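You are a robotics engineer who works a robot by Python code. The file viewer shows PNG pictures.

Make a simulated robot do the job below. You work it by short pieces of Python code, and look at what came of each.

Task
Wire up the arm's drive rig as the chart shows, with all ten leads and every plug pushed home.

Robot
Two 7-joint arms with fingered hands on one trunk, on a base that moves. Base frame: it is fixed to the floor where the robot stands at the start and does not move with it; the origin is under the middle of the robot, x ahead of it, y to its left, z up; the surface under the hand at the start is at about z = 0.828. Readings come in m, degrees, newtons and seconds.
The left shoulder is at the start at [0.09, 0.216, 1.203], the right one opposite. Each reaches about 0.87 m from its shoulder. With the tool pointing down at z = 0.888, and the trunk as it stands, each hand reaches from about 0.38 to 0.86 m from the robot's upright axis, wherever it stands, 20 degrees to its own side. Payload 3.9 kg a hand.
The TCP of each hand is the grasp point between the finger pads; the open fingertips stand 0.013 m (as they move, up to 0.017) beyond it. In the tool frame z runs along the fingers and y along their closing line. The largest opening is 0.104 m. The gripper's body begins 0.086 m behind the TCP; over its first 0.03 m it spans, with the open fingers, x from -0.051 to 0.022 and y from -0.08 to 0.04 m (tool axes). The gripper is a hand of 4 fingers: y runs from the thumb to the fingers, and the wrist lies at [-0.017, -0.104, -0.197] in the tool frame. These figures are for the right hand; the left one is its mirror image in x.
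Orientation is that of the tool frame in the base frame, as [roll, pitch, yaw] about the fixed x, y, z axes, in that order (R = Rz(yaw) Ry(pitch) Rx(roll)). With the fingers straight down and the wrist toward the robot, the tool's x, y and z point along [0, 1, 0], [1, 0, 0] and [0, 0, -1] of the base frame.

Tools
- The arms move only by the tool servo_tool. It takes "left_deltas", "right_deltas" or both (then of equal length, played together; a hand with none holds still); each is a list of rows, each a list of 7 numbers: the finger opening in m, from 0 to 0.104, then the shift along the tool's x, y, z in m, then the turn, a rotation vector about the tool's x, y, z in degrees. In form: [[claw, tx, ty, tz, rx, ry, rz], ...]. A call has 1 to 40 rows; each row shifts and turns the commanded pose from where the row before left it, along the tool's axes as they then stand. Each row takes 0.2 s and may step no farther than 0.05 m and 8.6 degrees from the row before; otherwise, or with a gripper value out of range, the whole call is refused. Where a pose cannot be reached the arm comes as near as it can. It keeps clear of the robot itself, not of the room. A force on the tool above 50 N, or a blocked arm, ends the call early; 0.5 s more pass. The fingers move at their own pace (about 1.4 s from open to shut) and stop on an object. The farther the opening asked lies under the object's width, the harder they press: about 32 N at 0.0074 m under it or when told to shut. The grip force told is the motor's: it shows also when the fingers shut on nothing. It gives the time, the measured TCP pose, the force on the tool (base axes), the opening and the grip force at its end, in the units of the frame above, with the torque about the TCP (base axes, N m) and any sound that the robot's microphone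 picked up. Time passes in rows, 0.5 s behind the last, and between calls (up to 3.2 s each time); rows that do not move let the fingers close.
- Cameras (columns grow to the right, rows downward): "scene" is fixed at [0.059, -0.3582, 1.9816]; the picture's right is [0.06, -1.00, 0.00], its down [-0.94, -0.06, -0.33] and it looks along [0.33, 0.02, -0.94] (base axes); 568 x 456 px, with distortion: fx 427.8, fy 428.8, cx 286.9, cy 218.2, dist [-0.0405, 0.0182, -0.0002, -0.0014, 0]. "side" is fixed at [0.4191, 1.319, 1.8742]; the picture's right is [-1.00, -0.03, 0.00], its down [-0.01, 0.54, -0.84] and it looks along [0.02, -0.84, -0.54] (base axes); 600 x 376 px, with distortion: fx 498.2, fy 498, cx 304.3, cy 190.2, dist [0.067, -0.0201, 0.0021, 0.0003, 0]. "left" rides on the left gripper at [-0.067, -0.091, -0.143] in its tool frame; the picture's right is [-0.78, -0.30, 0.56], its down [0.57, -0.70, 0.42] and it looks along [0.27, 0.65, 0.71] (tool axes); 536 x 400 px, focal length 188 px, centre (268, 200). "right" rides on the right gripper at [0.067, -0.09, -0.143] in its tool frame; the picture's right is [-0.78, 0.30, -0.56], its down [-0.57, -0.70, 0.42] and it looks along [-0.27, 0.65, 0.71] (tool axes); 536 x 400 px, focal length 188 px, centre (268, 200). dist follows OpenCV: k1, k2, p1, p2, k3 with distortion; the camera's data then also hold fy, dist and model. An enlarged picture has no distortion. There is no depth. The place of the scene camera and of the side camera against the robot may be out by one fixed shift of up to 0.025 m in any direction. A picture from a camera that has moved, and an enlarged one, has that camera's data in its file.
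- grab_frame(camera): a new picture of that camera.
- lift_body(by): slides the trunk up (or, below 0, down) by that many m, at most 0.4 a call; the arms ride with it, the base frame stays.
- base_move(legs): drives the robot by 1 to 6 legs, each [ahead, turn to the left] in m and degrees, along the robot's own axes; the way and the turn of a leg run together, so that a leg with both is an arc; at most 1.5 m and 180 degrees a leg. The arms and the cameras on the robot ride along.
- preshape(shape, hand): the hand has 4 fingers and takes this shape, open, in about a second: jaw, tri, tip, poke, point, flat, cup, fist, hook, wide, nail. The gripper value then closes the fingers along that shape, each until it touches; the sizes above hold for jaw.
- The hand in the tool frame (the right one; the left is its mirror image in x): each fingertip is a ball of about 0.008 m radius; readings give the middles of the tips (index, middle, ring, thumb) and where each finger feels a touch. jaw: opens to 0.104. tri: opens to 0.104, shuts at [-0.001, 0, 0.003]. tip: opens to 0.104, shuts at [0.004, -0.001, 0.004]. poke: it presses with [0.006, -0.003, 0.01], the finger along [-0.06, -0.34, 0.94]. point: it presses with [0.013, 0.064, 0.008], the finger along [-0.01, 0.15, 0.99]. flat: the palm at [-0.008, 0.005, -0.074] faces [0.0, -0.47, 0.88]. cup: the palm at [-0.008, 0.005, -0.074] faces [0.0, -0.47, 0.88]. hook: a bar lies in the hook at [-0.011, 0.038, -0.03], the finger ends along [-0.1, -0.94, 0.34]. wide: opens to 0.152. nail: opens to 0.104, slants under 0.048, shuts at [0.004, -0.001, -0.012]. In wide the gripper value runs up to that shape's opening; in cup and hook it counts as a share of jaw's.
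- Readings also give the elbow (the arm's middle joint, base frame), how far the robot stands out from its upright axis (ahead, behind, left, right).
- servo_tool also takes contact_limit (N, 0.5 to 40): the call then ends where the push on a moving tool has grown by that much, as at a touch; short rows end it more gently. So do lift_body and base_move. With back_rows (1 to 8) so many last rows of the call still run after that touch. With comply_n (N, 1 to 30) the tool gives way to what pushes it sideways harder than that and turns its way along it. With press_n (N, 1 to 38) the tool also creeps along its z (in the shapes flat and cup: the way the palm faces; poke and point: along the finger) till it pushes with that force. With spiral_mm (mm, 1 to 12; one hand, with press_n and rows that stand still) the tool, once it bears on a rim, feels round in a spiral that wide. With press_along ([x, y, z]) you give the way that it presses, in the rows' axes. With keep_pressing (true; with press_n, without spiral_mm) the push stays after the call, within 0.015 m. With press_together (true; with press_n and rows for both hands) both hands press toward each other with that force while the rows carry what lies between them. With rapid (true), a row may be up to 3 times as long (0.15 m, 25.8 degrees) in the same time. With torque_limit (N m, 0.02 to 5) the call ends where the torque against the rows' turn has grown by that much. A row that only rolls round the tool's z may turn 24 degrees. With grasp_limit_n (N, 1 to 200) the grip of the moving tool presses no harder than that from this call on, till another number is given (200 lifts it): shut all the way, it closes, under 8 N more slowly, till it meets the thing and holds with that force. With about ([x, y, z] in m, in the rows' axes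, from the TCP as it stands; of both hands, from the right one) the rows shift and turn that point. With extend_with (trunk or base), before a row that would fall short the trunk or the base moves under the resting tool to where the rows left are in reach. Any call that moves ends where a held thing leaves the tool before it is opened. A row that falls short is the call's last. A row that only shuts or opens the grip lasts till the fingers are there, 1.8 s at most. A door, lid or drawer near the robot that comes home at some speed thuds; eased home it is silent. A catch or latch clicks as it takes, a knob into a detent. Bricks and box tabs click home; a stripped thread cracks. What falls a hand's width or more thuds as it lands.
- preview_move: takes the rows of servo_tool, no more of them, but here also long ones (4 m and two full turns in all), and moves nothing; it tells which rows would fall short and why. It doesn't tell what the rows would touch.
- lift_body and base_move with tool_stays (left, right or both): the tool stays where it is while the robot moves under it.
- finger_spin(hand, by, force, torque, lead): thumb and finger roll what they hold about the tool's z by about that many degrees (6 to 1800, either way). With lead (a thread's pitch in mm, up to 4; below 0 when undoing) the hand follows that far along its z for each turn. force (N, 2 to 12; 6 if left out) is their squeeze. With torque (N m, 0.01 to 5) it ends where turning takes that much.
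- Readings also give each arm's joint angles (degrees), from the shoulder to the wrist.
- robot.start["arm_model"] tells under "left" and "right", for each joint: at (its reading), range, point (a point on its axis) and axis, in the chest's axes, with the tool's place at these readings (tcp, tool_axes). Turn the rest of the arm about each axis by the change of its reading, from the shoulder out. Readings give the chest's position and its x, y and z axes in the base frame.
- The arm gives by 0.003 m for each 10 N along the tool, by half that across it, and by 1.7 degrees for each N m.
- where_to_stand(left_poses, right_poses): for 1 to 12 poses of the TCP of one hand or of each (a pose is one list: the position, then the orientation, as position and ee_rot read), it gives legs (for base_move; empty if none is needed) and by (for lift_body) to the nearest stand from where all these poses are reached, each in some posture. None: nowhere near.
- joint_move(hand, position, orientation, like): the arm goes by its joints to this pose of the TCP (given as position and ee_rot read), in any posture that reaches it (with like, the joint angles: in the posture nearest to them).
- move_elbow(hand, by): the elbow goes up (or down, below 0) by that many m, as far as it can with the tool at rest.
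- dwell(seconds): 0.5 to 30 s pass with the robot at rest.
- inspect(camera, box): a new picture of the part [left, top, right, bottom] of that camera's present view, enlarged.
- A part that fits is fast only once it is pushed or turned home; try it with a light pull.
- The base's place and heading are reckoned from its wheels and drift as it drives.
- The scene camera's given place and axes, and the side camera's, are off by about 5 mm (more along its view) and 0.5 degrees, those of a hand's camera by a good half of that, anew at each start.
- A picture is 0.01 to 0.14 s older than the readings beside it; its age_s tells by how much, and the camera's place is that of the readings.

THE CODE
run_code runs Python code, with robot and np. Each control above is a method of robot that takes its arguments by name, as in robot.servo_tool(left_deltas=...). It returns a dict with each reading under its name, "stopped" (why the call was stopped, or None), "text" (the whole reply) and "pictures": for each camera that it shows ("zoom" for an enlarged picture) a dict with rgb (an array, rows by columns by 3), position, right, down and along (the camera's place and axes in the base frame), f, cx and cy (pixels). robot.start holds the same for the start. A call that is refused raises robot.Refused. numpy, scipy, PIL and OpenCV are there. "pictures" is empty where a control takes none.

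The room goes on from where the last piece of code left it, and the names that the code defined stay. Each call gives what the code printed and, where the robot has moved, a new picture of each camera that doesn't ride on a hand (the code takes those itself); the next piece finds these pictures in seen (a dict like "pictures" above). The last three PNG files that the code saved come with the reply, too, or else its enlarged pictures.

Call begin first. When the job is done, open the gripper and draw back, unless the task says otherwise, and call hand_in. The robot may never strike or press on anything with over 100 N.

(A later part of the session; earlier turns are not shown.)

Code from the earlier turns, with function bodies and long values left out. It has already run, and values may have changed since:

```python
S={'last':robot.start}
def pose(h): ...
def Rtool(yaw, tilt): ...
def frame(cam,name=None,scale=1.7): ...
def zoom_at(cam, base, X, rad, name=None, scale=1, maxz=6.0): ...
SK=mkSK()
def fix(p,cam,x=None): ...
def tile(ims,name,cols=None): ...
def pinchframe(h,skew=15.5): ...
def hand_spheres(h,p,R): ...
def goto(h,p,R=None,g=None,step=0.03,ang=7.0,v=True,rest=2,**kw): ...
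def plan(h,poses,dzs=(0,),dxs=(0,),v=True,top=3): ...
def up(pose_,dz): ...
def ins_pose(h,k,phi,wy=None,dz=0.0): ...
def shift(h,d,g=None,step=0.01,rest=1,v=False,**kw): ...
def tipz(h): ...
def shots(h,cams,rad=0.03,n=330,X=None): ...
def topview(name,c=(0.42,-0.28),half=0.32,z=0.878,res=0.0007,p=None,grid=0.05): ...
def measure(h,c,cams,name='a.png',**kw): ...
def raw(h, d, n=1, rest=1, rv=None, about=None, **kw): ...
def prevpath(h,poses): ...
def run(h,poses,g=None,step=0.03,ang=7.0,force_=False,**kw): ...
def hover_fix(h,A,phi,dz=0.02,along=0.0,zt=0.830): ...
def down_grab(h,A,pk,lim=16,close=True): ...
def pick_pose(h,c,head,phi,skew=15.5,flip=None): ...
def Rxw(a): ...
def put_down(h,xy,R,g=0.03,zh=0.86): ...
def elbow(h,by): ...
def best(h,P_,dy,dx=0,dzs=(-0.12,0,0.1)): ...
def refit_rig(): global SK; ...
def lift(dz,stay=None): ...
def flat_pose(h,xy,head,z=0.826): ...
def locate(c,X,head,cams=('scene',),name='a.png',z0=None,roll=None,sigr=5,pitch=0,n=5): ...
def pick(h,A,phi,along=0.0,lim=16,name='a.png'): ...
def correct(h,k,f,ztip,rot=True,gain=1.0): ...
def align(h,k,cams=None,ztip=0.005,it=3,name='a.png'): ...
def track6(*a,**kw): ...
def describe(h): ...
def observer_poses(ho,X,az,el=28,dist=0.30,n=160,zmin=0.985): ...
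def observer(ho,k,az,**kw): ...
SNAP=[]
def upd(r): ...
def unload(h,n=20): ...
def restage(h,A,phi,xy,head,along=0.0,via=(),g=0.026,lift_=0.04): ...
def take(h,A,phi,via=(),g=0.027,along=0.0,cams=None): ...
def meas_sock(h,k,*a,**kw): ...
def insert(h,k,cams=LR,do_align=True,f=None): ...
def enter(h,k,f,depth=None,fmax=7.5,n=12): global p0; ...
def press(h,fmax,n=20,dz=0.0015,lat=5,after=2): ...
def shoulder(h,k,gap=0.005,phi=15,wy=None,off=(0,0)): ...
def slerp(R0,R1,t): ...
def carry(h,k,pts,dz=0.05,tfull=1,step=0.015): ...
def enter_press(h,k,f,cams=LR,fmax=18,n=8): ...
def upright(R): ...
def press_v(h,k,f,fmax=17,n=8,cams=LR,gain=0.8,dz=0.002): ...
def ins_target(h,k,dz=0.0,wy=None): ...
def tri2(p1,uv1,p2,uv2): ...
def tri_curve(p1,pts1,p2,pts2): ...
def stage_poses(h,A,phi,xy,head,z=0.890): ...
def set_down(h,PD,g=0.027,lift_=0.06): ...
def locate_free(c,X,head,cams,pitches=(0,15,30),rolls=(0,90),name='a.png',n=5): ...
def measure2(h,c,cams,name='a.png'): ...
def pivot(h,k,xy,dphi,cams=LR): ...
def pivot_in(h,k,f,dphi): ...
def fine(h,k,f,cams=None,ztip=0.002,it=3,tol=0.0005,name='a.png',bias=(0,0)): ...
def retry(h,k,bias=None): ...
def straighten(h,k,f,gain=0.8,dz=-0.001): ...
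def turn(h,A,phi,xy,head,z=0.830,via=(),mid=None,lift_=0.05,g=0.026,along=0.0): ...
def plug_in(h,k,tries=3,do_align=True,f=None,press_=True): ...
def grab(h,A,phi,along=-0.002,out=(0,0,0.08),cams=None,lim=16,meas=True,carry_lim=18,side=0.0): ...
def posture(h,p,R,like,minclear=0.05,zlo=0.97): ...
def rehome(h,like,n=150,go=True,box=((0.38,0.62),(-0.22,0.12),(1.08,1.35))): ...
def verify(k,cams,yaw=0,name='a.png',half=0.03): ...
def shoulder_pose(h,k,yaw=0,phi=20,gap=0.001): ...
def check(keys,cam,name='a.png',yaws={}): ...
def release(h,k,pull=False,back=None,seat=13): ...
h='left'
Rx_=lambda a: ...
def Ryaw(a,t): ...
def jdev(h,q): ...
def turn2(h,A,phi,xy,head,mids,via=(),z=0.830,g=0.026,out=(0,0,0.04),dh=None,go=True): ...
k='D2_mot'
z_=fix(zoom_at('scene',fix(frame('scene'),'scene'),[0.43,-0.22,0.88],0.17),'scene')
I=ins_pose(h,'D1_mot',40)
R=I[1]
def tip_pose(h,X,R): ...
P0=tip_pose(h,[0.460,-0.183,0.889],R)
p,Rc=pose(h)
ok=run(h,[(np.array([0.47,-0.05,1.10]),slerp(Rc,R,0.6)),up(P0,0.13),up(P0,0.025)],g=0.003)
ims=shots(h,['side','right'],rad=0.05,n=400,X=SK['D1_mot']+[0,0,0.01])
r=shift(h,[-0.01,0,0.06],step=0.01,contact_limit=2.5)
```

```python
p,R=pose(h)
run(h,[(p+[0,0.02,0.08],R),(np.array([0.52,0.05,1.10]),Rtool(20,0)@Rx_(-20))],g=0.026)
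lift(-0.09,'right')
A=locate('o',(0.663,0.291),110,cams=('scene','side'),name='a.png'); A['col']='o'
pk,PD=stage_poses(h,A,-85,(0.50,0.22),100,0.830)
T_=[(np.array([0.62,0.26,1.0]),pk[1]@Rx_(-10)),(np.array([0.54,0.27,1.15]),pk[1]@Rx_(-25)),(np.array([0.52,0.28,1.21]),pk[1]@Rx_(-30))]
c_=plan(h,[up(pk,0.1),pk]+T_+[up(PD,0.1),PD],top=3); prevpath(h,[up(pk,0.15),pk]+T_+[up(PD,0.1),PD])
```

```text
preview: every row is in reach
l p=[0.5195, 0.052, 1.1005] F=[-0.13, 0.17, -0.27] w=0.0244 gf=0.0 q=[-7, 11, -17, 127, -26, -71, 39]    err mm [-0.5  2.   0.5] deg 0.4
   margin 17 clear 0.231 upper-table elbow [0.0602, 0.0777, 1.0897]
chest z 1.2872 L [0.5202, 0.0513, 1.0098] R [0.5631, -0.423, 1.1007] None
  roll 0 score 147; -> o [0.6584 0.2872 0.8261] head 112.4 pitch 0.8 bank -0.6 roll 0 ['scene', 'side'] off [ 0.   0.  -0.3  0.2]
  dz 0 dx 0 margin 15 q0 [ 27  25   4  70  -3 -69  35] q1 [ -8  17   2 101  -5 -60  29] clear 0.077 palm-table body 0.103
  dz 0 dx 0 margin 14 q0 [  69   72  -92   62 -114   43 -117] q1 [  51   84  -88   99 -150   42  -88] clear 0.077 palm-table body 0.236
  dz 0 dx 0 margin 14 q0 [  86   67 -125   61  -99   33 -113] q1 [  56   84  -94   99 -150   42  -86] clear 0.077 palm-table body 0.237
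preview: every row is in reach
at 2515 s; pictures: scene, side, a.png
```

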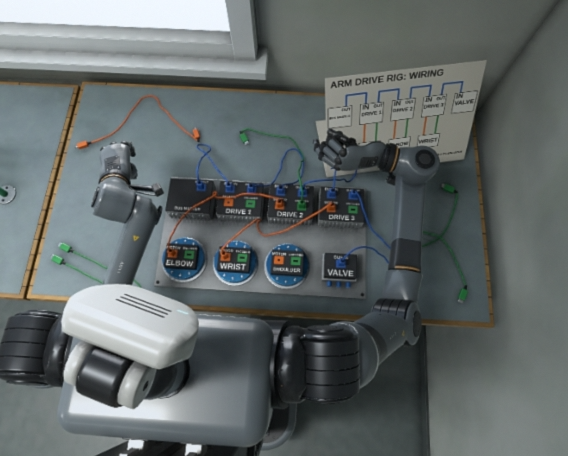

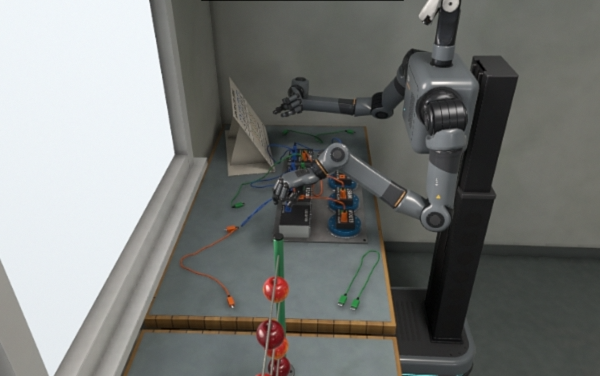

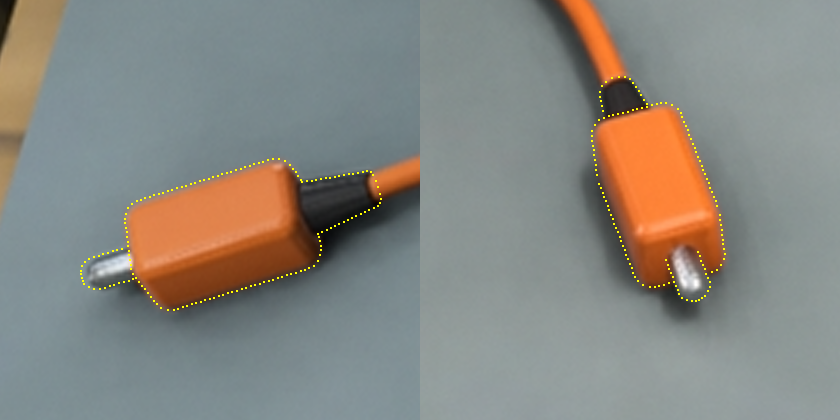

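```python
ok=run(h,[(np.array([0.60,0.20,1.02]),slerp(pose(h)[1],pk[1],0.7)),up(pk,0.07)],g=0.027) and grab(h,A,-85,along=0,out=(0,0,0.05),meas=False) and run(h,T_,step=0.01,contact_limit=2.5)
print(ok)
z_=fix(zoom_at('scene',fix(frame('scene'),'scene'),[0.65,0.05,0.83],0.2),'scene'); topview('a.png',(0.63,0.05),0.22,0.822,0.0005,p=z_)
```

```text
preview: every row is in reach
l p=[0.6575, 0.2926, 0.9054] F=[0.39, 0.45, 0.03] w=0.0257 gf=0.1 q=[27, 24, 4, 65, -5, -64, 36]    err mm [1.1 2.3 0.3] deg 0.3
   margin 47 clear 0.102 palm-sill elbow [0.2357, 0.1279, 1.0681]
hand camera sees plug shifted by [-0.4 -0.2  0. ] score 67
settled err mm [ 0.5  0.2 -0.2]
l p=[0.6583, 0.2899, 0.8352] F=[0.7, -0.5, 0.1] w=0.0261 gf=0.1 q=[27, 22, 2, 53, -7, -53, 40] STOP stopped in row 13 (left hand): the force on the tool changed by as much as was asked; the   [' [-, -, -, [-0.0039, -0.0257, 0.0122]]'] err mm [ 2.2 -0.2  7.2] deg 0.3
tips [0.8318 0.831 ]
[-0.0067, 0.0077, 0.0035] [0.0032, -0.0152, 0.0034]
l p=[0.6572, 0.2899, 0.8823] F=[0.6, 0.4, -0.7] w=0.005 gf=16.0 q=[26, 23, 4, 62, -5, -61, 37]   [' [[-0.006, 0.0043, 0.0033], -, -, [0.0004, -0.0103, 0.0034]]'] err mm [ 0.5 -0.7 -0.8] deg 0.0
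preview: every row is in reach
l p=[0.5203, 0.2792, 1.2108] F=[-0.19, 0.02, 0.02] w=0.0046 gf=17.8 q=[10, 27, 14, 128, -11, -85, 26]   [' [[-0.006, 0.0037, 0.0045], -, -, [-0.0017, -0.0104, 0.0033]]'] err mm [ 0.3 -0.8  0.8] deg 0.4
   margin 15 clear 0.161 upper-table elbow [0.1513, 0.161, 1.0457]
True
at 2548 s; pictures: scene, side, a.png
```

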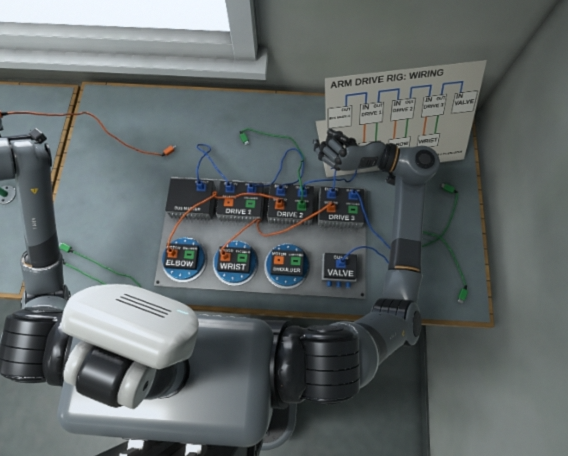

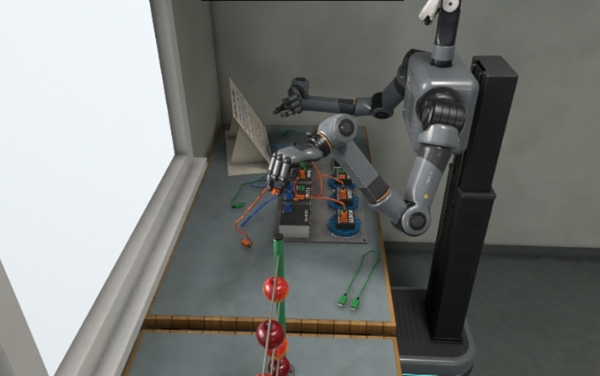

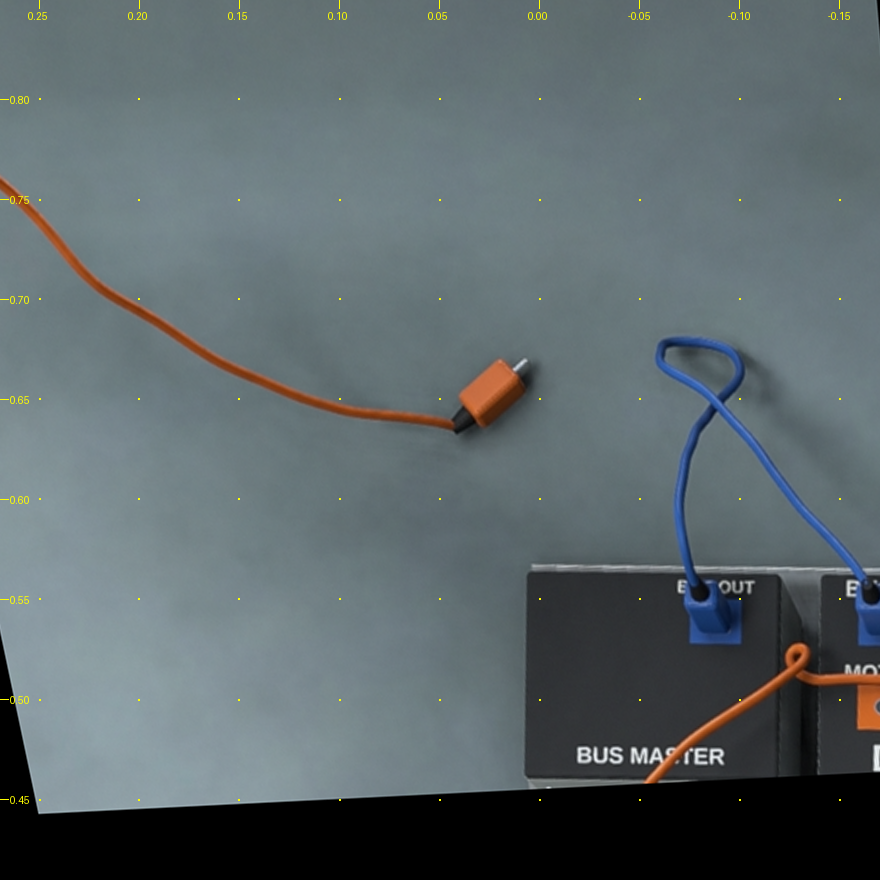

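```python
pk,PD=stage_poses(h,A,-85,(0.45,0.235),115,0.830)
ok=run(h,[(np.array([0.46,0.29,1.08]),pk[1]@Rx_(-15)),(np.array([0.43,0.28,0.93]),PD[1]),up(PD,0.03)],step=0.012) and set_down(h,PD); print(ok)
p,R=pose(h)
if ok: run(h,[(p+[0,0,0.07],R),(np.array([0.50,0.20,1.05]),Rtool(40,0)@Rx_(-10))])
z_=fix(zoom_at('scene',fix(frame('scene'),'scene'),[0.58,0.08,0.83],0.22),'scene'); topview('b.png',(0.57,0.08),0.24,0.822,0.0005,p=z_)
z2=zoom_at('side',fix(frame('side'),'side'),[0.56,0.1,0.85],0.2,'c.png',2)
```

```text
preview: every row is in reach
l p=[0.4486, 0.238, 0.8652] F=[-0.34, 0.28, -0.27] w=0.0046 gf=18.2 q=[-13, 11, 4, 110, -14, -69, 38]   [' [[-0.0064, 0.0047, 0.0042], -, -, [-0.0008, -0.0111, 0.0032]]'] err mm [ 0.7 -0.   1.2] deg 0.2
   margin 33 clear 0.108 palm-table elbow [0.0288, 0.0834, 1.0064]
l p=[0.4492, 0.238, 0.8348] F=[0.6, 0.9, 0.2] w=0.0046 gf=17.7 q=[-13, 12, 2, 106, -15, -65, 42] STOP stopped in row 9 (left hand): the force on the tool changed by as much as was asked; the c  [' [[-0.0067, 0.0037, 0.0039], -, -, [-0.0015, -0.0097, 0.0029]]'] err mm [ 1.3 -0.  12.8] deg 0.4
True
preview: every row is in reach
l p=[0.5015, 0.1981, 1.0508] F=[0.27, -0.53, 0.33] w=0.0264 gf=0.1 q=[3, 17, 3, 125, -12, -93, 38]    err mm [ 1.5 -1.9  0.8] deg 0.5
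   margin 18 clear 0.138 upper-table elbow [0.1188, 0.1119, 1.0126]
at 2567 s; pictures: scene, side, b.png, c.png
```

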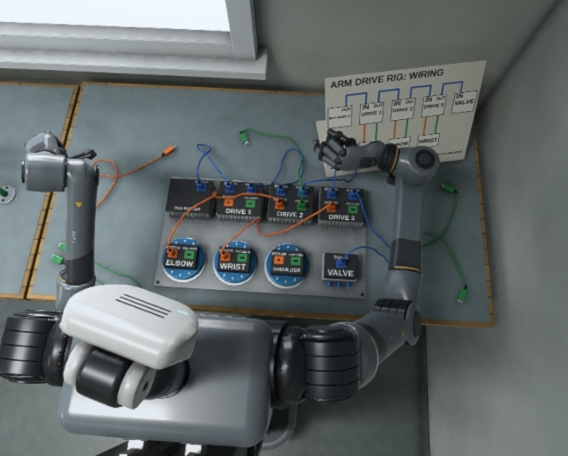

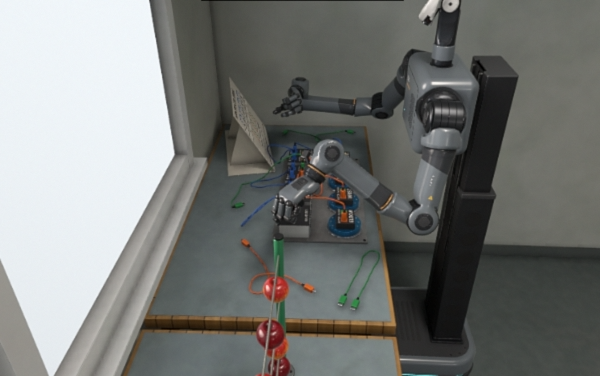

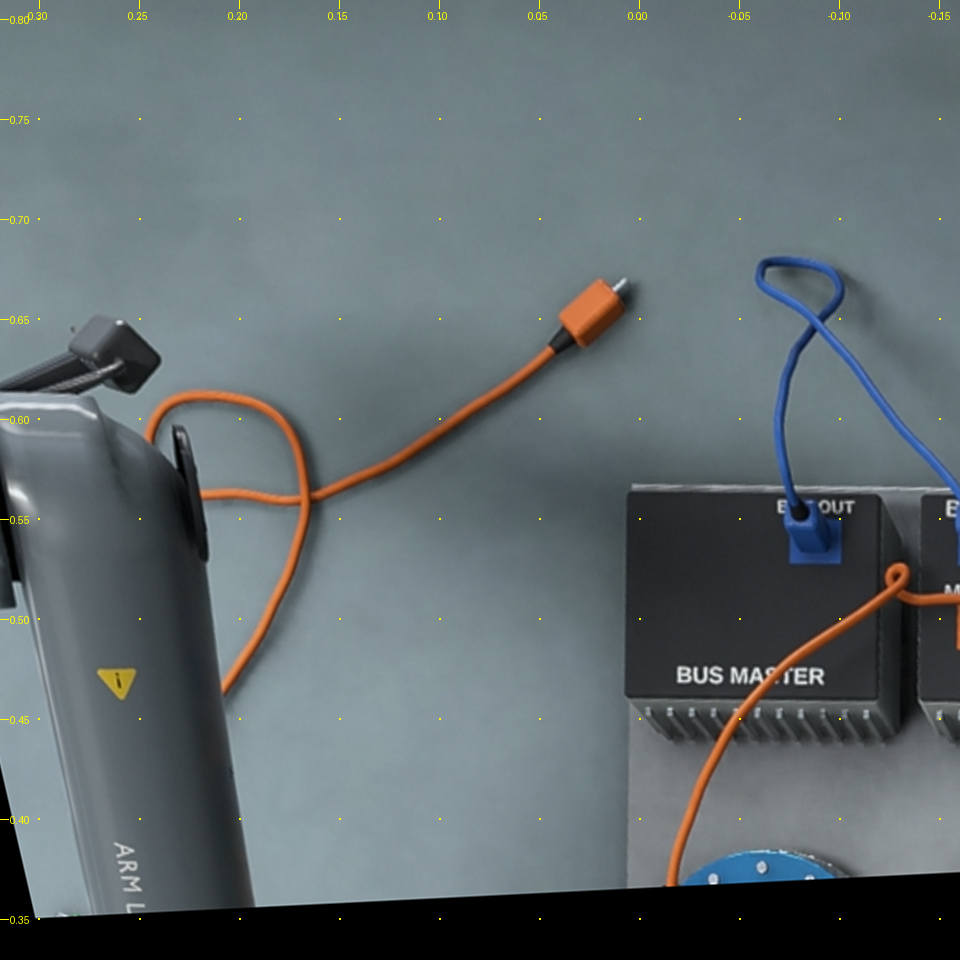

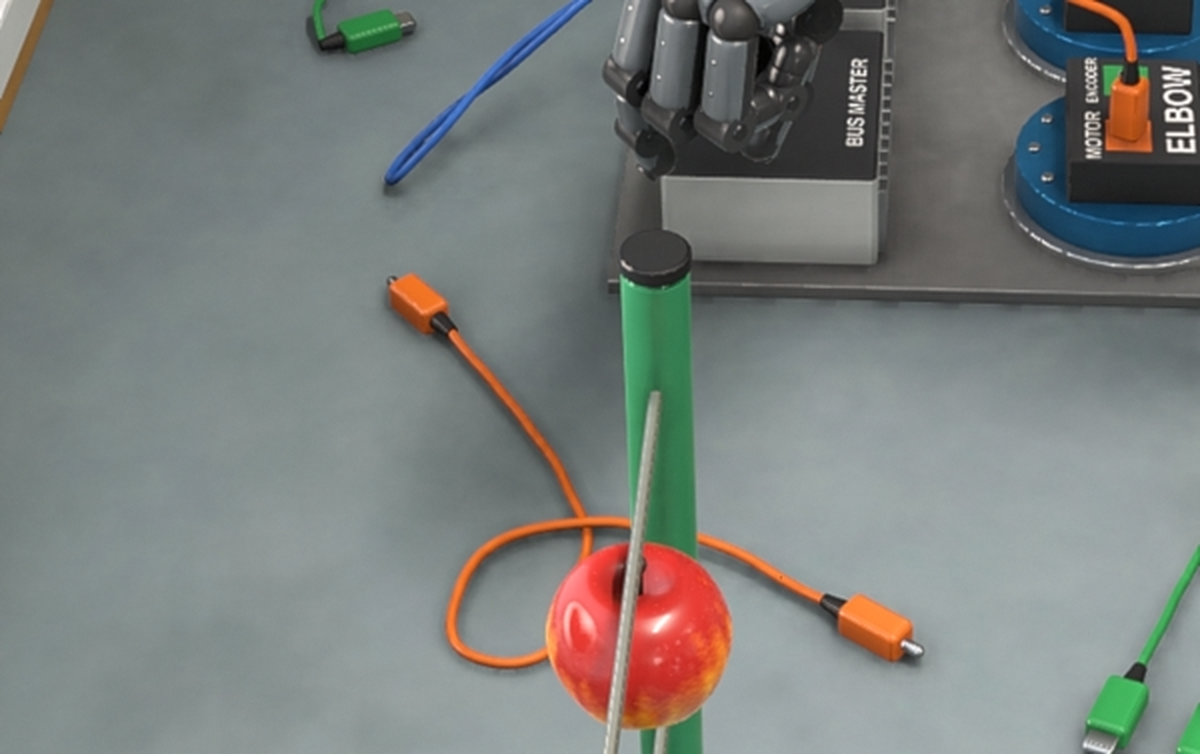

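```python
A=locate('o',(0.652,0.022),-49,cams=('scene','side'),name='a.png'); A['col']='o'; k='D1_mot'
pk=pick_pose(h,[*A['c'][:2],0.830],A['head'],47); I=ins_pose(h,k,47)
print([(np.round(x,3).tolist(),n) for x,r,n in hand_spheres(h,*pk)])
path=[up(pk,0.12),pk,up(pk,0.08),(np.array([0.58,0.0,1.04]),slerp(pk[1],I[1],0.4)),(np.array([0.49,-0.12,1.06]),slerp(pk[1],I[1],0.9)),up(I,0.1),I]
c_=plan(h,path,dzs=(0,0.05,0.1),top=4); prevpath(h,path)
```

```text
roll 0 score 148; -> o [0.6508 0.0224 0.8258] head -48.5 pitch -0.3 bank 1.6 roll 0 ['scene', 'side'] off [ 0.   0.  -0.2  0.3]
[([0.53, 0.052, 0.936], 'wrist'), ([0.572, 0.002, 0.994], 'cam'), ([0.576, 0.069, 0.906], 'palm'), ([0.608, 0.091, 0.884], 'palm')]
  dz 0.1 dx 0 margin 22 q0 [  9  20 -22  86  -6 -47 105] q1 [  3  34 -54  90 -65  -7  42] clear 0.030 cam-motors body 0.063
  dz 0.05 dx 0 margin 13 q0 [  8  17 -16  94  -4 -55  98] q1 [  9  43 -62 102 -44 -17  29] clear 0.030 cam-motors body 0.070
  dz 0 dx 0 margin 6 q0 [ 10  15 -12 100  -3 -63  92] q1 [ 12  47 -63 113 -30 -24  19] clear 0.030 cam-motors body 0.072
  dz 0 dx 0 margin -1 q0 [  33   62  -43   96 -149   52  -59] q1 [  26   55  -58  120 -161   29 -169] clear 0.070 palm-drives body 0.229
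preview: every row is in reach
at 2567 s; pictures: scene, side, a.png
```

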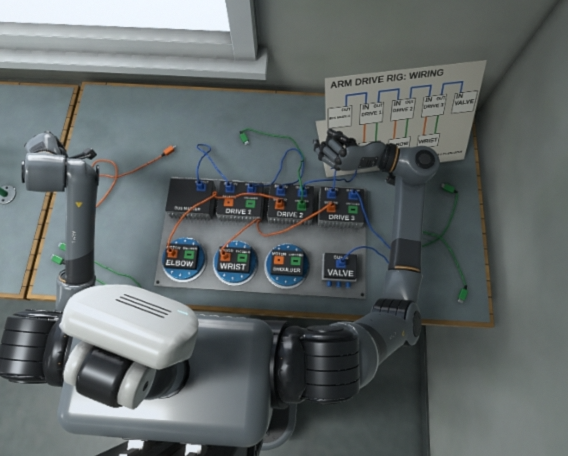

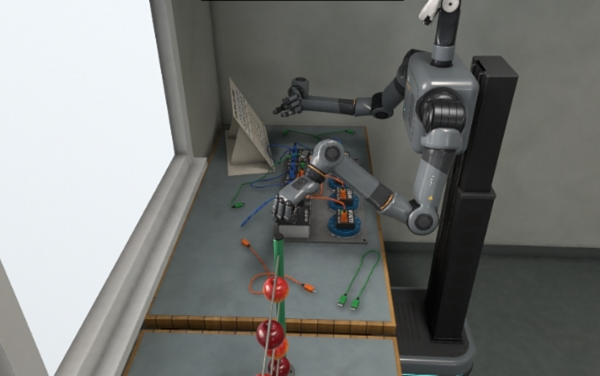

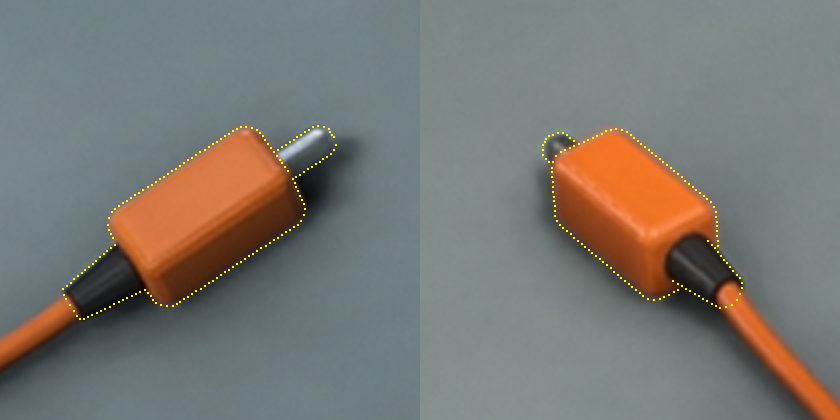

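```python
lift(0.09,'right')
ok=run(h,[(np.array([0.60,0.08,1.03]),slerp(pose(h)[1],pk[1],0.7)),up(pk,0.07)],g=0.026)
if ok: ok=grab(h,A,47,along=-0.001,out=(-0.01,0.01,0.09),cams=('left','side','scene')); print(ok)
print(S['last']['left_fingertips'])
```

```text
chest z 1.3776 L [0.5015, 0.1991, 1.1396] R [0.563, -0.4222, 1.1009] None
preview: every row is in reach
l p=[0.6464, 0.0252, 0.8992] F=[0.37, -0.67, -0.29] w=0.0262 gf=0.1 q=[8, 13, -16, 77, -9, -40, 100]    err mm [-0.3 -0.8 -0.8] deg 0.4
   margin 36 clear 0.092 palm-drives elbow [0.143, 0.0807, 1.0979]
hand camera sees plug shifted by [ 0.3 -2.1  0. ] score 42
settled err mm [-0.2  0.3 -0.7]
l p=[0.6434, 0.0253, 0.8311] F=[0.4, 0.4, 0.8] w=0.0262 gf=0.1 q=[11, 11, -19, 59, -18, -27, 112] STOP stopped in row 13 (left hand): the force on the tool changed by as much as was asked; the   [' [[-0.0036, 0.0219, 0.0137], -, -, -]'] err mm [-2.8  0.   7.1] deg 0.1
tips [0.8309 0.8328]
[-0.0081, 0.009, 0.0042] [0.0005, -0.0154, 0.0031]
l p=[0.6348, 0.0362, 0.9193] F=[-0.5, 0.3, -0.7] w=0.0065 gf=7.0 q=[6, 19, -20, 84, -7, -43, 104]   [' [[-0.0054, 0.0065, 0.0043], -, -, [0.0002, -0.0088, 0.0036]]'] err mm [ 0.5  0.4 -0.3] deg 0.0
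phi 38.9 slew -6.8 pinch [0.2 2.6 3. ] | axis [ 0.562 -0.816 -0.137] width [0.826 0.542 0.158] tip [0.6509 0.0116 0.9126]
True
[[-0.0086, 0.0103, 0.0045], [0.0109, -0.0012, -0.0571], [0.0298, -0.0043, -0.0635], [0.0029, -0.0139, 0.0031]]
at 2586 s; pictures: scene, side, a.png
```

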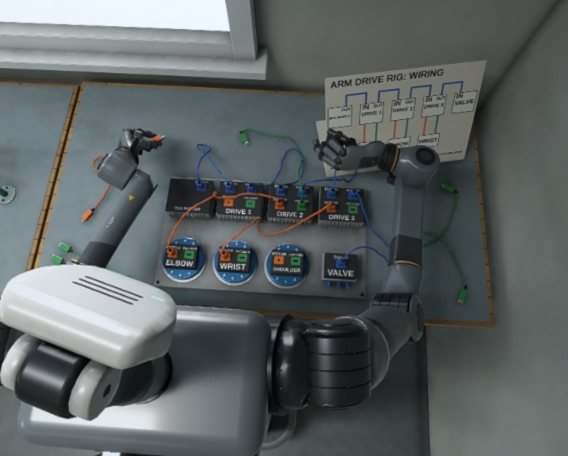

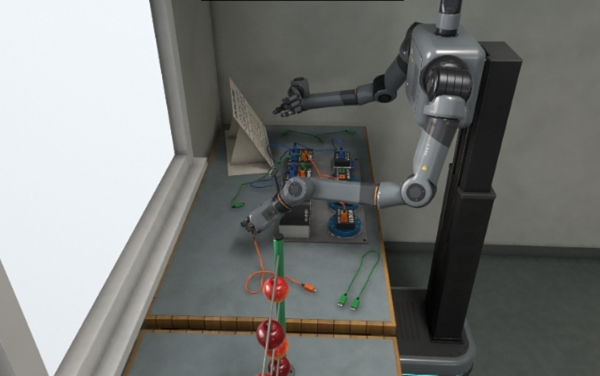

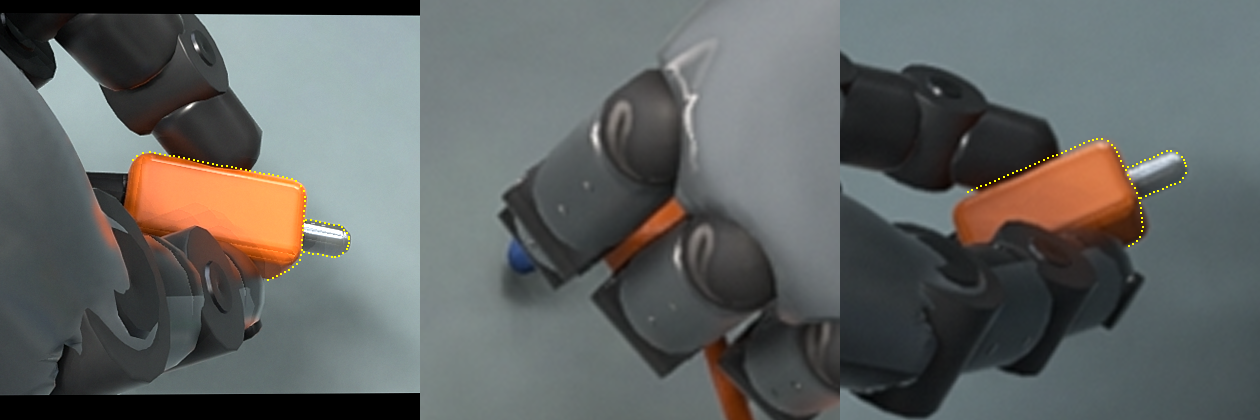

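```python
ok=carry(h,k,[(0.56,0.04,1.04),(0.49,-0.08,1.07)],dz=0.08,tfull=2,step=0.012); print(ok)
if ok:
    ok=observer('right',k,-95); print(ok)
    f=measure(h,'o',('left','right','side'),'a.png',n=12,jr=7,sigr=12)
    I=ins_target(h,k); print([(np.round(x,3).tolist(),n) for x,r,n in hand_spheres(h,*I)][:2])
z2=zoom_at('side',fix(frame('side'),'side'),[0.47,0.0,0.9],0.2,'b.png',2)
```

```text
preview: every row is in reach
preview: every row is in reach
l p=[0.4738, -0.1817, 0.977] F=[0.14, -0.45, -0.22] w=0.005 gf=8.4 q=[15, 47, -67, 111, -33, -29, 38]   [' [[-0.0054, 0.0044, 0.0041], -, -, [-0.0001, -0.0095, 0.0035]]'] err mm [ 1.6  0.2 -1. ] deg 0.2
   margin 32 clear 0.123 cam-motors elbow [0.1585, 0.2126, 1.1738]
True
preview: every row is in reach
r p=[0.4981, -0.2799, 1.1048] F=[0.16, 0.56, 0.08] w=0.0281 gf=0.1 q=[5, 22, -10, 83, -60, 79, 15]    err mm [-1.6 -1.9  1. ] deg 0.5
   margin 36 clear 0.134 cam-drives elbow [0.1189, -0.5264, 1.1115]
True
phi 44.7 slew -8.7 pinch [0.1 1.  2.9] | axis [-0.103  0.021 -0.994] width [-0.091 -0.996 -0.011] tip [ 0.4738 -0.1822  0.9467]
[([0.353, -0.121, 0.988], 'wrist'), ([0.296, -0.143, 0.925], 'cam')]
at 2598 s; pictures: scene, side, a.png, b.png
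```

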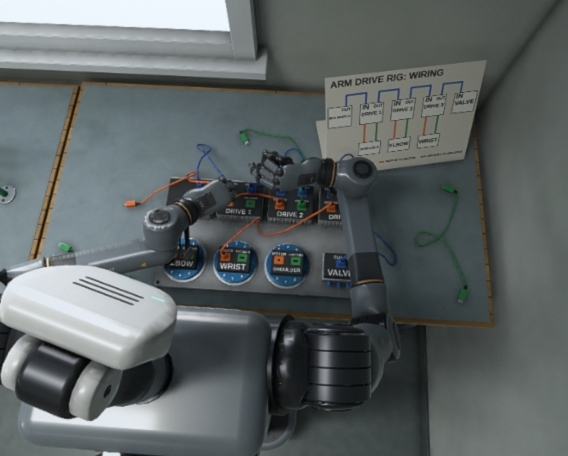

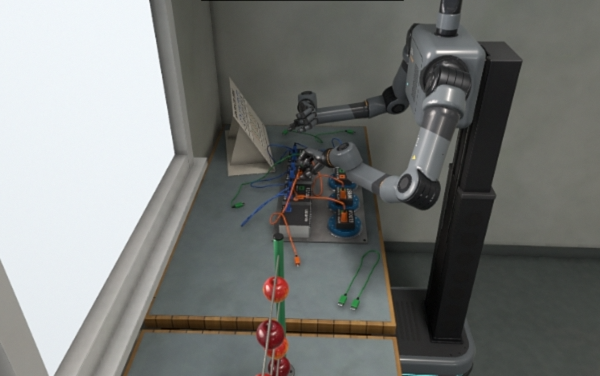

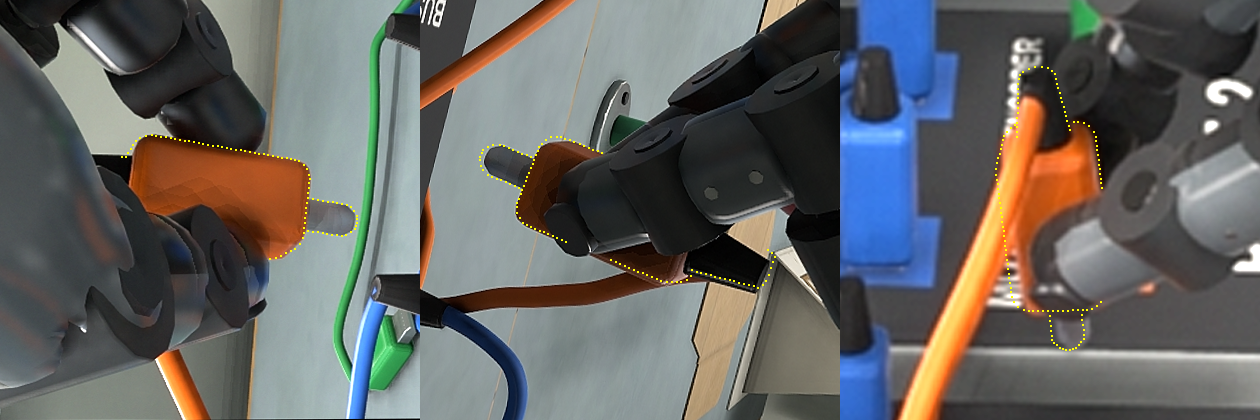

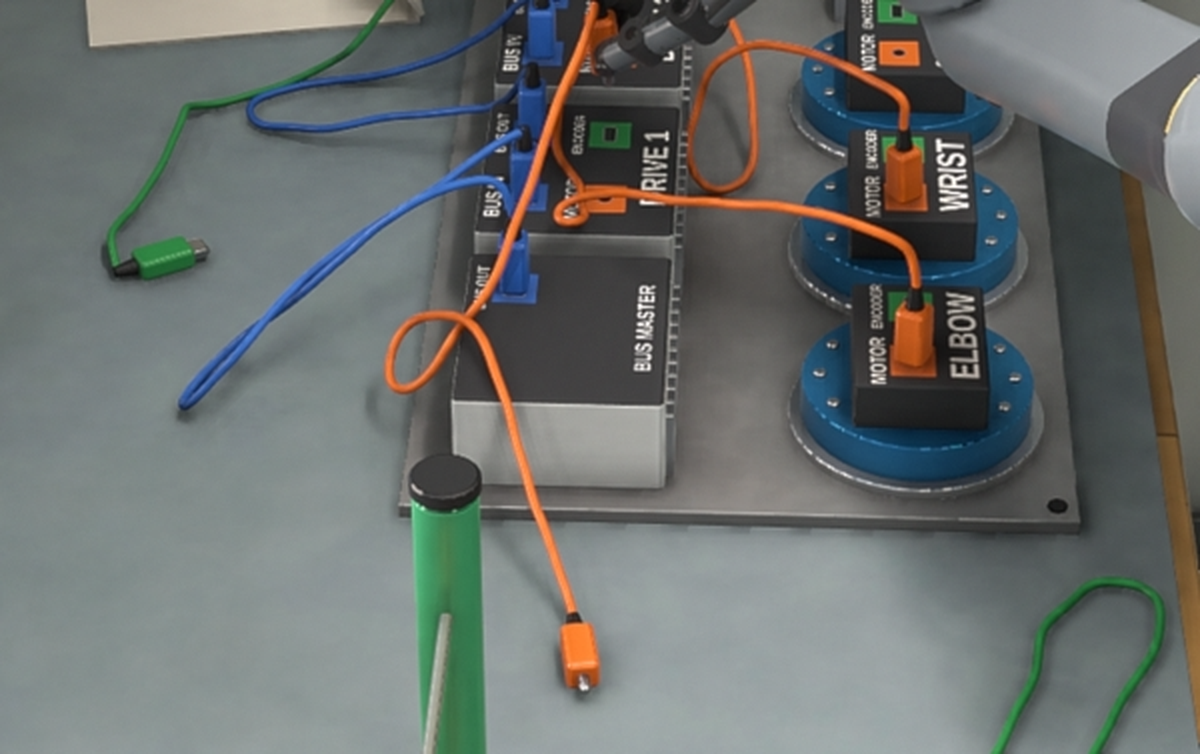

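```python
r=goto(h,*ins_target(h,k,0.028),step=0.006,ang=3,contact_limit=3)
if not r['stopped']: f,sn=plug_in(h,k); print(sn,SNAP[-2:])
```

```text
l p=[0.4727, -0.1799, 0.9269] F=[-0.3, -0.32, -0.03] w=0.005 gf=8.4 q=[2, 35, -57, 97, -64, -22, 53]   [' [[-0.0047, 0.0053, 0.0038], -, -, [-0.0002, -0.0092, 0.0022]]'] err mm [1.  0.4 0.7] deg 0.3
phi 45.5 slew -10.2 pinch [0.4 2.9 4.4]  | tip [-1.4  2.5 10.2] tilt [-0.8  1.2] yaw err 0.4 gap 20.2 sc 122 
phi 45.7 slew -9.5 pinch [-1.3  3.   3.7]  | tip [-1.1 -0.1  5.7] tilt [-0.8  0.5] yaw err 0.9 gap 15.7 sc 117 
phi 45.5 slew -10.0 pinch [-0.6  3.5  4.1]  | tip [0.3 0.2 4.8] tilt [-0.7  1. ] yaw err 0.0 gap 14.8 sc 117 
phi 45.8 slew -10.1 pinch [-0.1  3.3  4.2]  | tip [-0.4 -0.1  2.4] tilt [-1.  1.] yaw err -1.2 gap 12.4 sc 118 
enter 0.2:-0.1(0,0)t-3 -1.6:0.5(0,-0)t-3 -1.8:1.1(-0,-0)t-3 -2.8:2.7(0,-0)t-4 -4.1:3.6(1,0)t-4 -4.5:4.3(1,1)t-5 -5.1:5.5(1,1)t-3
phi 44.1 slew -11.6 pinch [-0.1  2.9  2.9]  | tip [ 0.3  0.3 -4.4] tilt [0.5 2.7] yaw err -1.7 gap 5.5 sc 66 
  d [ 0.2  1.  -2. ] F [-0.6 -1.2  8. ] phi 44.2 slew -11.3 pinch [-1.4  2.5  4. ]  | tip [ 0.5  0.4 -4.8] tilt [0.5 2.4] yaw err -2.5 gap 5.2 sc 65 
  d [ 0.2  0.9 -2. ] F [-1.  -2.2 11.2] phi 43.5 slew -10.7 pinch [-0.5  2.   3.7]  | tip [ 0.   0.7 -6. ] tilt [1.3 1.8] yaw err 1.7 gap 4.0 sc 54 
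   SOUND 2613.1 ['heard: snap']
  d [ 0.5  0.7 -2. ] F [-1.3 -2.   9.5] phi 43.5 slew -8.5 pinch [1.1 1.2 3.2]  | tip [  1.1  -0.3 -10.3] tilt [ 1.7 -0.4] yaw err -6.1 gap -0.3 sc 44 
True [2466.0, 2613.1]
at 2614 s; pictures: scene, side, a.png, b.png
```

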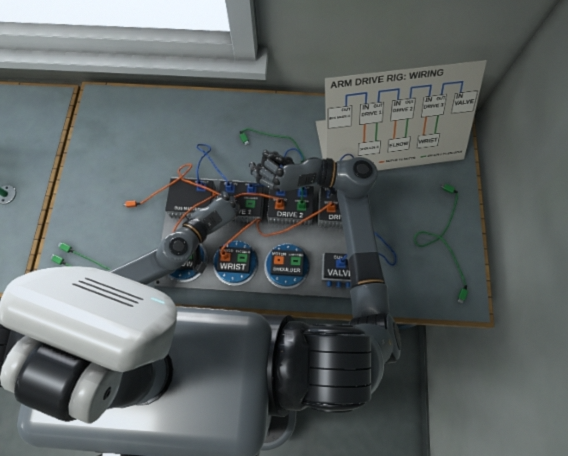

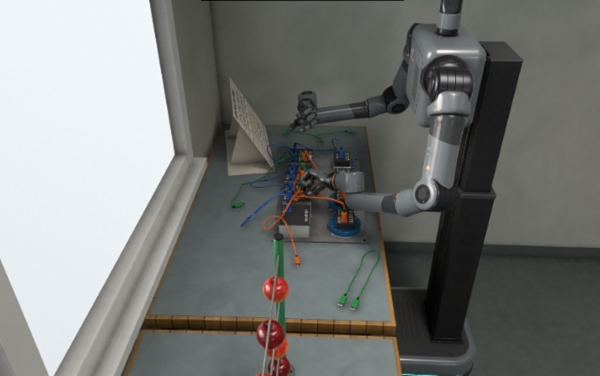

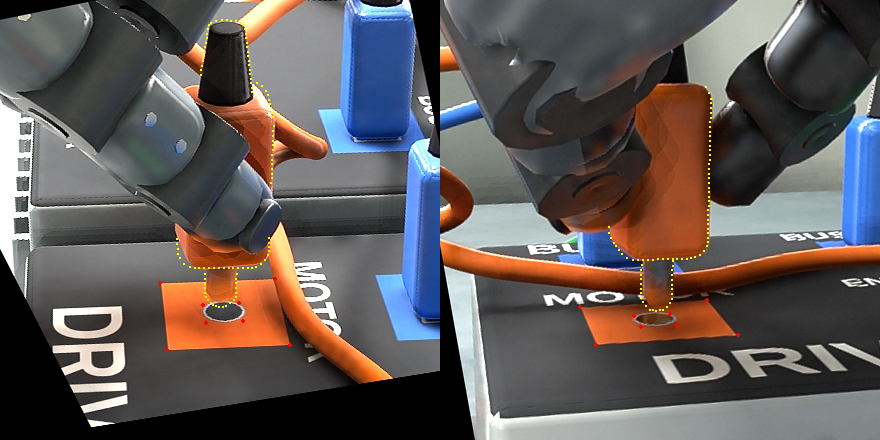

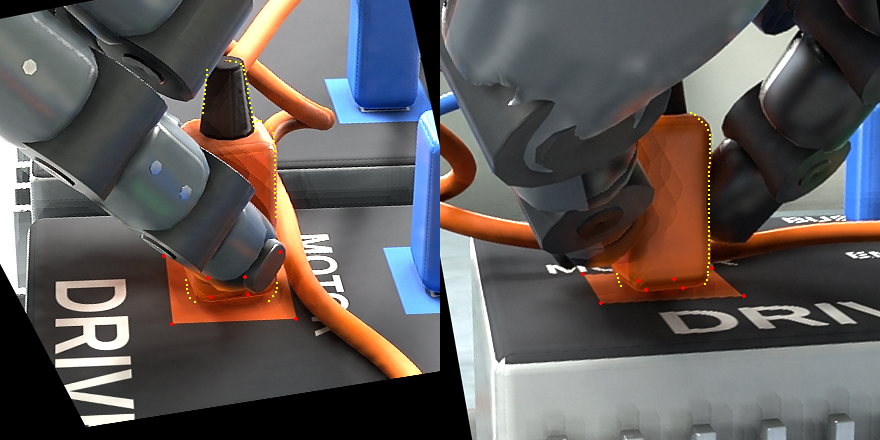

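```python
ok=release(h,k,back=[-0.0,0.02,0.09]); print(ok)
tile(shots(h,['side','scene','right','left'],rad=0.07,n=400,X=SK[k]+[0,0.0,0.04]),'b.png',cols=2)
z_=fix(zoom_at('scene',fix(frame('scene'),'scene'),[0.45,-0.70,0.83],0.26),'scene'); topview('a.png',(0.45,-0.70),0.30,0.822,0.0006,p=z_)
```

```text
press -0.5:10(-1,-2) 0.3:12(-2,-1) -0.1:15(-1,-0)
done: 14 None
True
at 2629 s; pictures: scene, side, b.png, a.png
```

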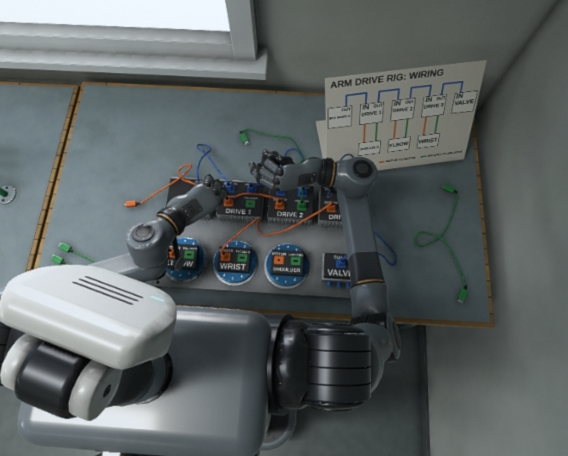

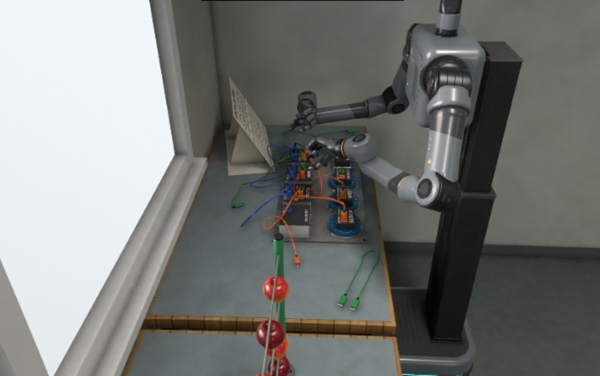

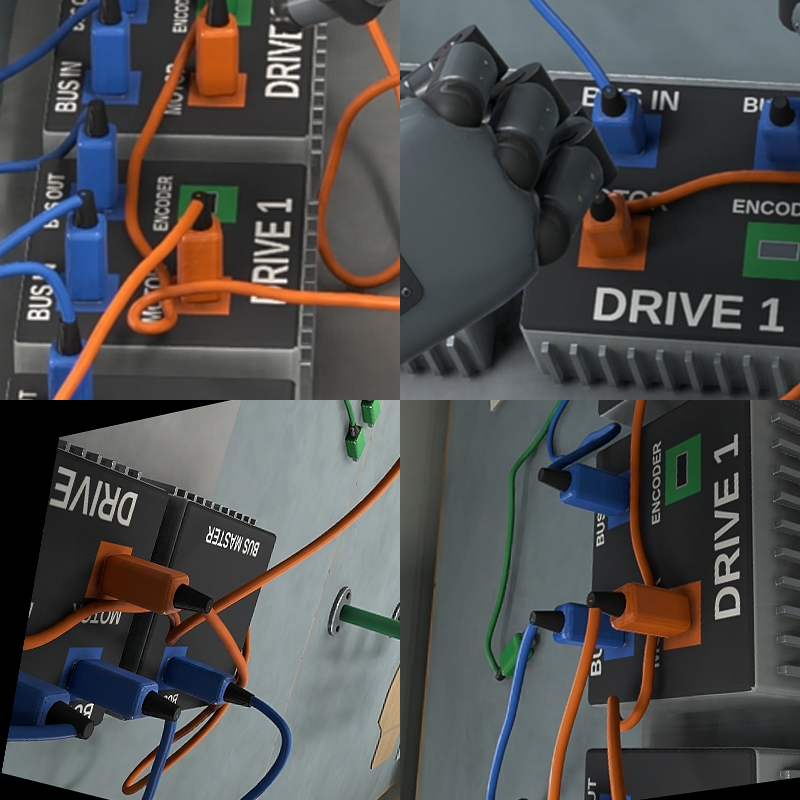

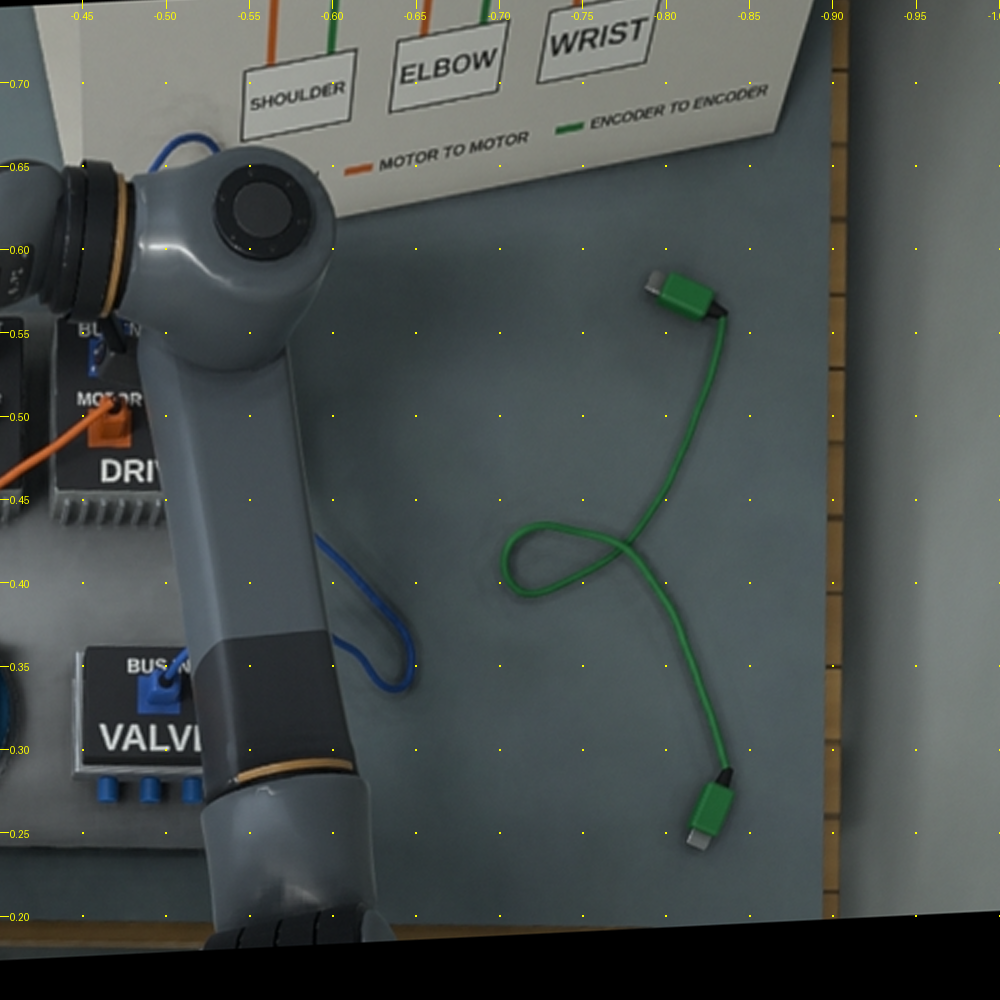

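```python
p,R=pose('left'); run('left',[(np.array([0.46,-0.05,1.10]),R),(np.array([0.50,0.12,1.12]),R)])
h='right'; p,R=pose(h)
A=locate('g',(0.57,-0.813),68,cams=('scene','side'),name='a.png'); A['col']='g'
pk=pick_pose(h,[*A['c'][:2],0.830],A['head'],47)
print([(np.round(x,3).tolist(),n) for x,r,n in hand_spheres(h,*pk)])
c_=plan(h,[up(pk,0.1),pk],dzs=(0,-0.06),top=3)
pk,PD=stage_poses(h,A,80,(0.55,-0.735),55,0.830)
c_=plan(h,[up(pk,0.1),pk,up(pk,0.05),up(PD,0.05),PD],dzs=(0,-0.06),top=3)
via=[(np.array([0.50,-0.50,1.15]),slerp(R,pk[1],0.4)),(np.array([0.52,-0.74,1.05]),pk[1])]
prevpath(h,via+[up(pk,0.1),pk,up(pk,0.05),up(PD,0.05),PD])
```

```text
preview: every row is in reach
l p=[0.5015, 0.1224, 1.121] F=[-0.16, 0.3, 0.14] w=0.0304 gf=0.2 q=[-30, 72, 0, 116, -32, 12, 49]    err mm [1.5 2.4 1. ] deg 0.1
   margin 28 clear 0.233 fore-pole elbow [0.001, 0.2986, 1.2988]
  roll 0 score 124;  roll 90 score 109; -> g [ 0.5704 -0.8105  0.8243] head 65.7 pitch 0.8 bank 4.0 roll 0 ['scene', 'side'] off [ 0.1 -0.   0.   0.5]
[([0.464, -0.875, 0.936], 'wrist'), ([0.489, -0.815, 0.994], 'cam'), ([0.512, -0.877, 0.906], 'palm'), ([0.55, -0.888, 0.884], 'palm')]
  dz -0.06 dx 0 margin -1 q0 [ 20  48  17  47  74 -58   7] q1 [ 34  46   6  15  92 -51 -18] clear 0.019 fore-rwall body 0.224
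  dz -0.06 dx 0 margin -1 q0 [  42   73 -101   41   29   39  137] q1 [  40   49 -144   17   80   49  130] clear 0.019 fore-rwall body 0.268
  dz -0.06 dx 0 margin -1 q0 [  59   64 -127   24 -145  -47  -27] q1 [  43   62  -83   25 -161  -40  -29] clear 0.019 fore-rwall body 0.254
  dz -0.06 dx 0 margin 52 q0 [ 13  66 -22  73  51 -42  49] q1 [  7  53 -26  76  22 -44  79] clear 0.070 palm-table body 0.230
  dz -0.06 dx 0 margin 54 q0 [ 32  82 -64  75  62 -26  67] q1 [ 19  69 -56  78  26 -35 102] clear 0.070 palm-table body 0.255
  dz -0.06 dx 0 margin 53 q0 [ 52  85 -94  76  62 -17  78] q1 [ 28  74 -72  78  26 -31 112] clear 0.070 palm-table body 0.259
preview: every row is in reach
at 2632 s; pictures: scene, side, a.png
```

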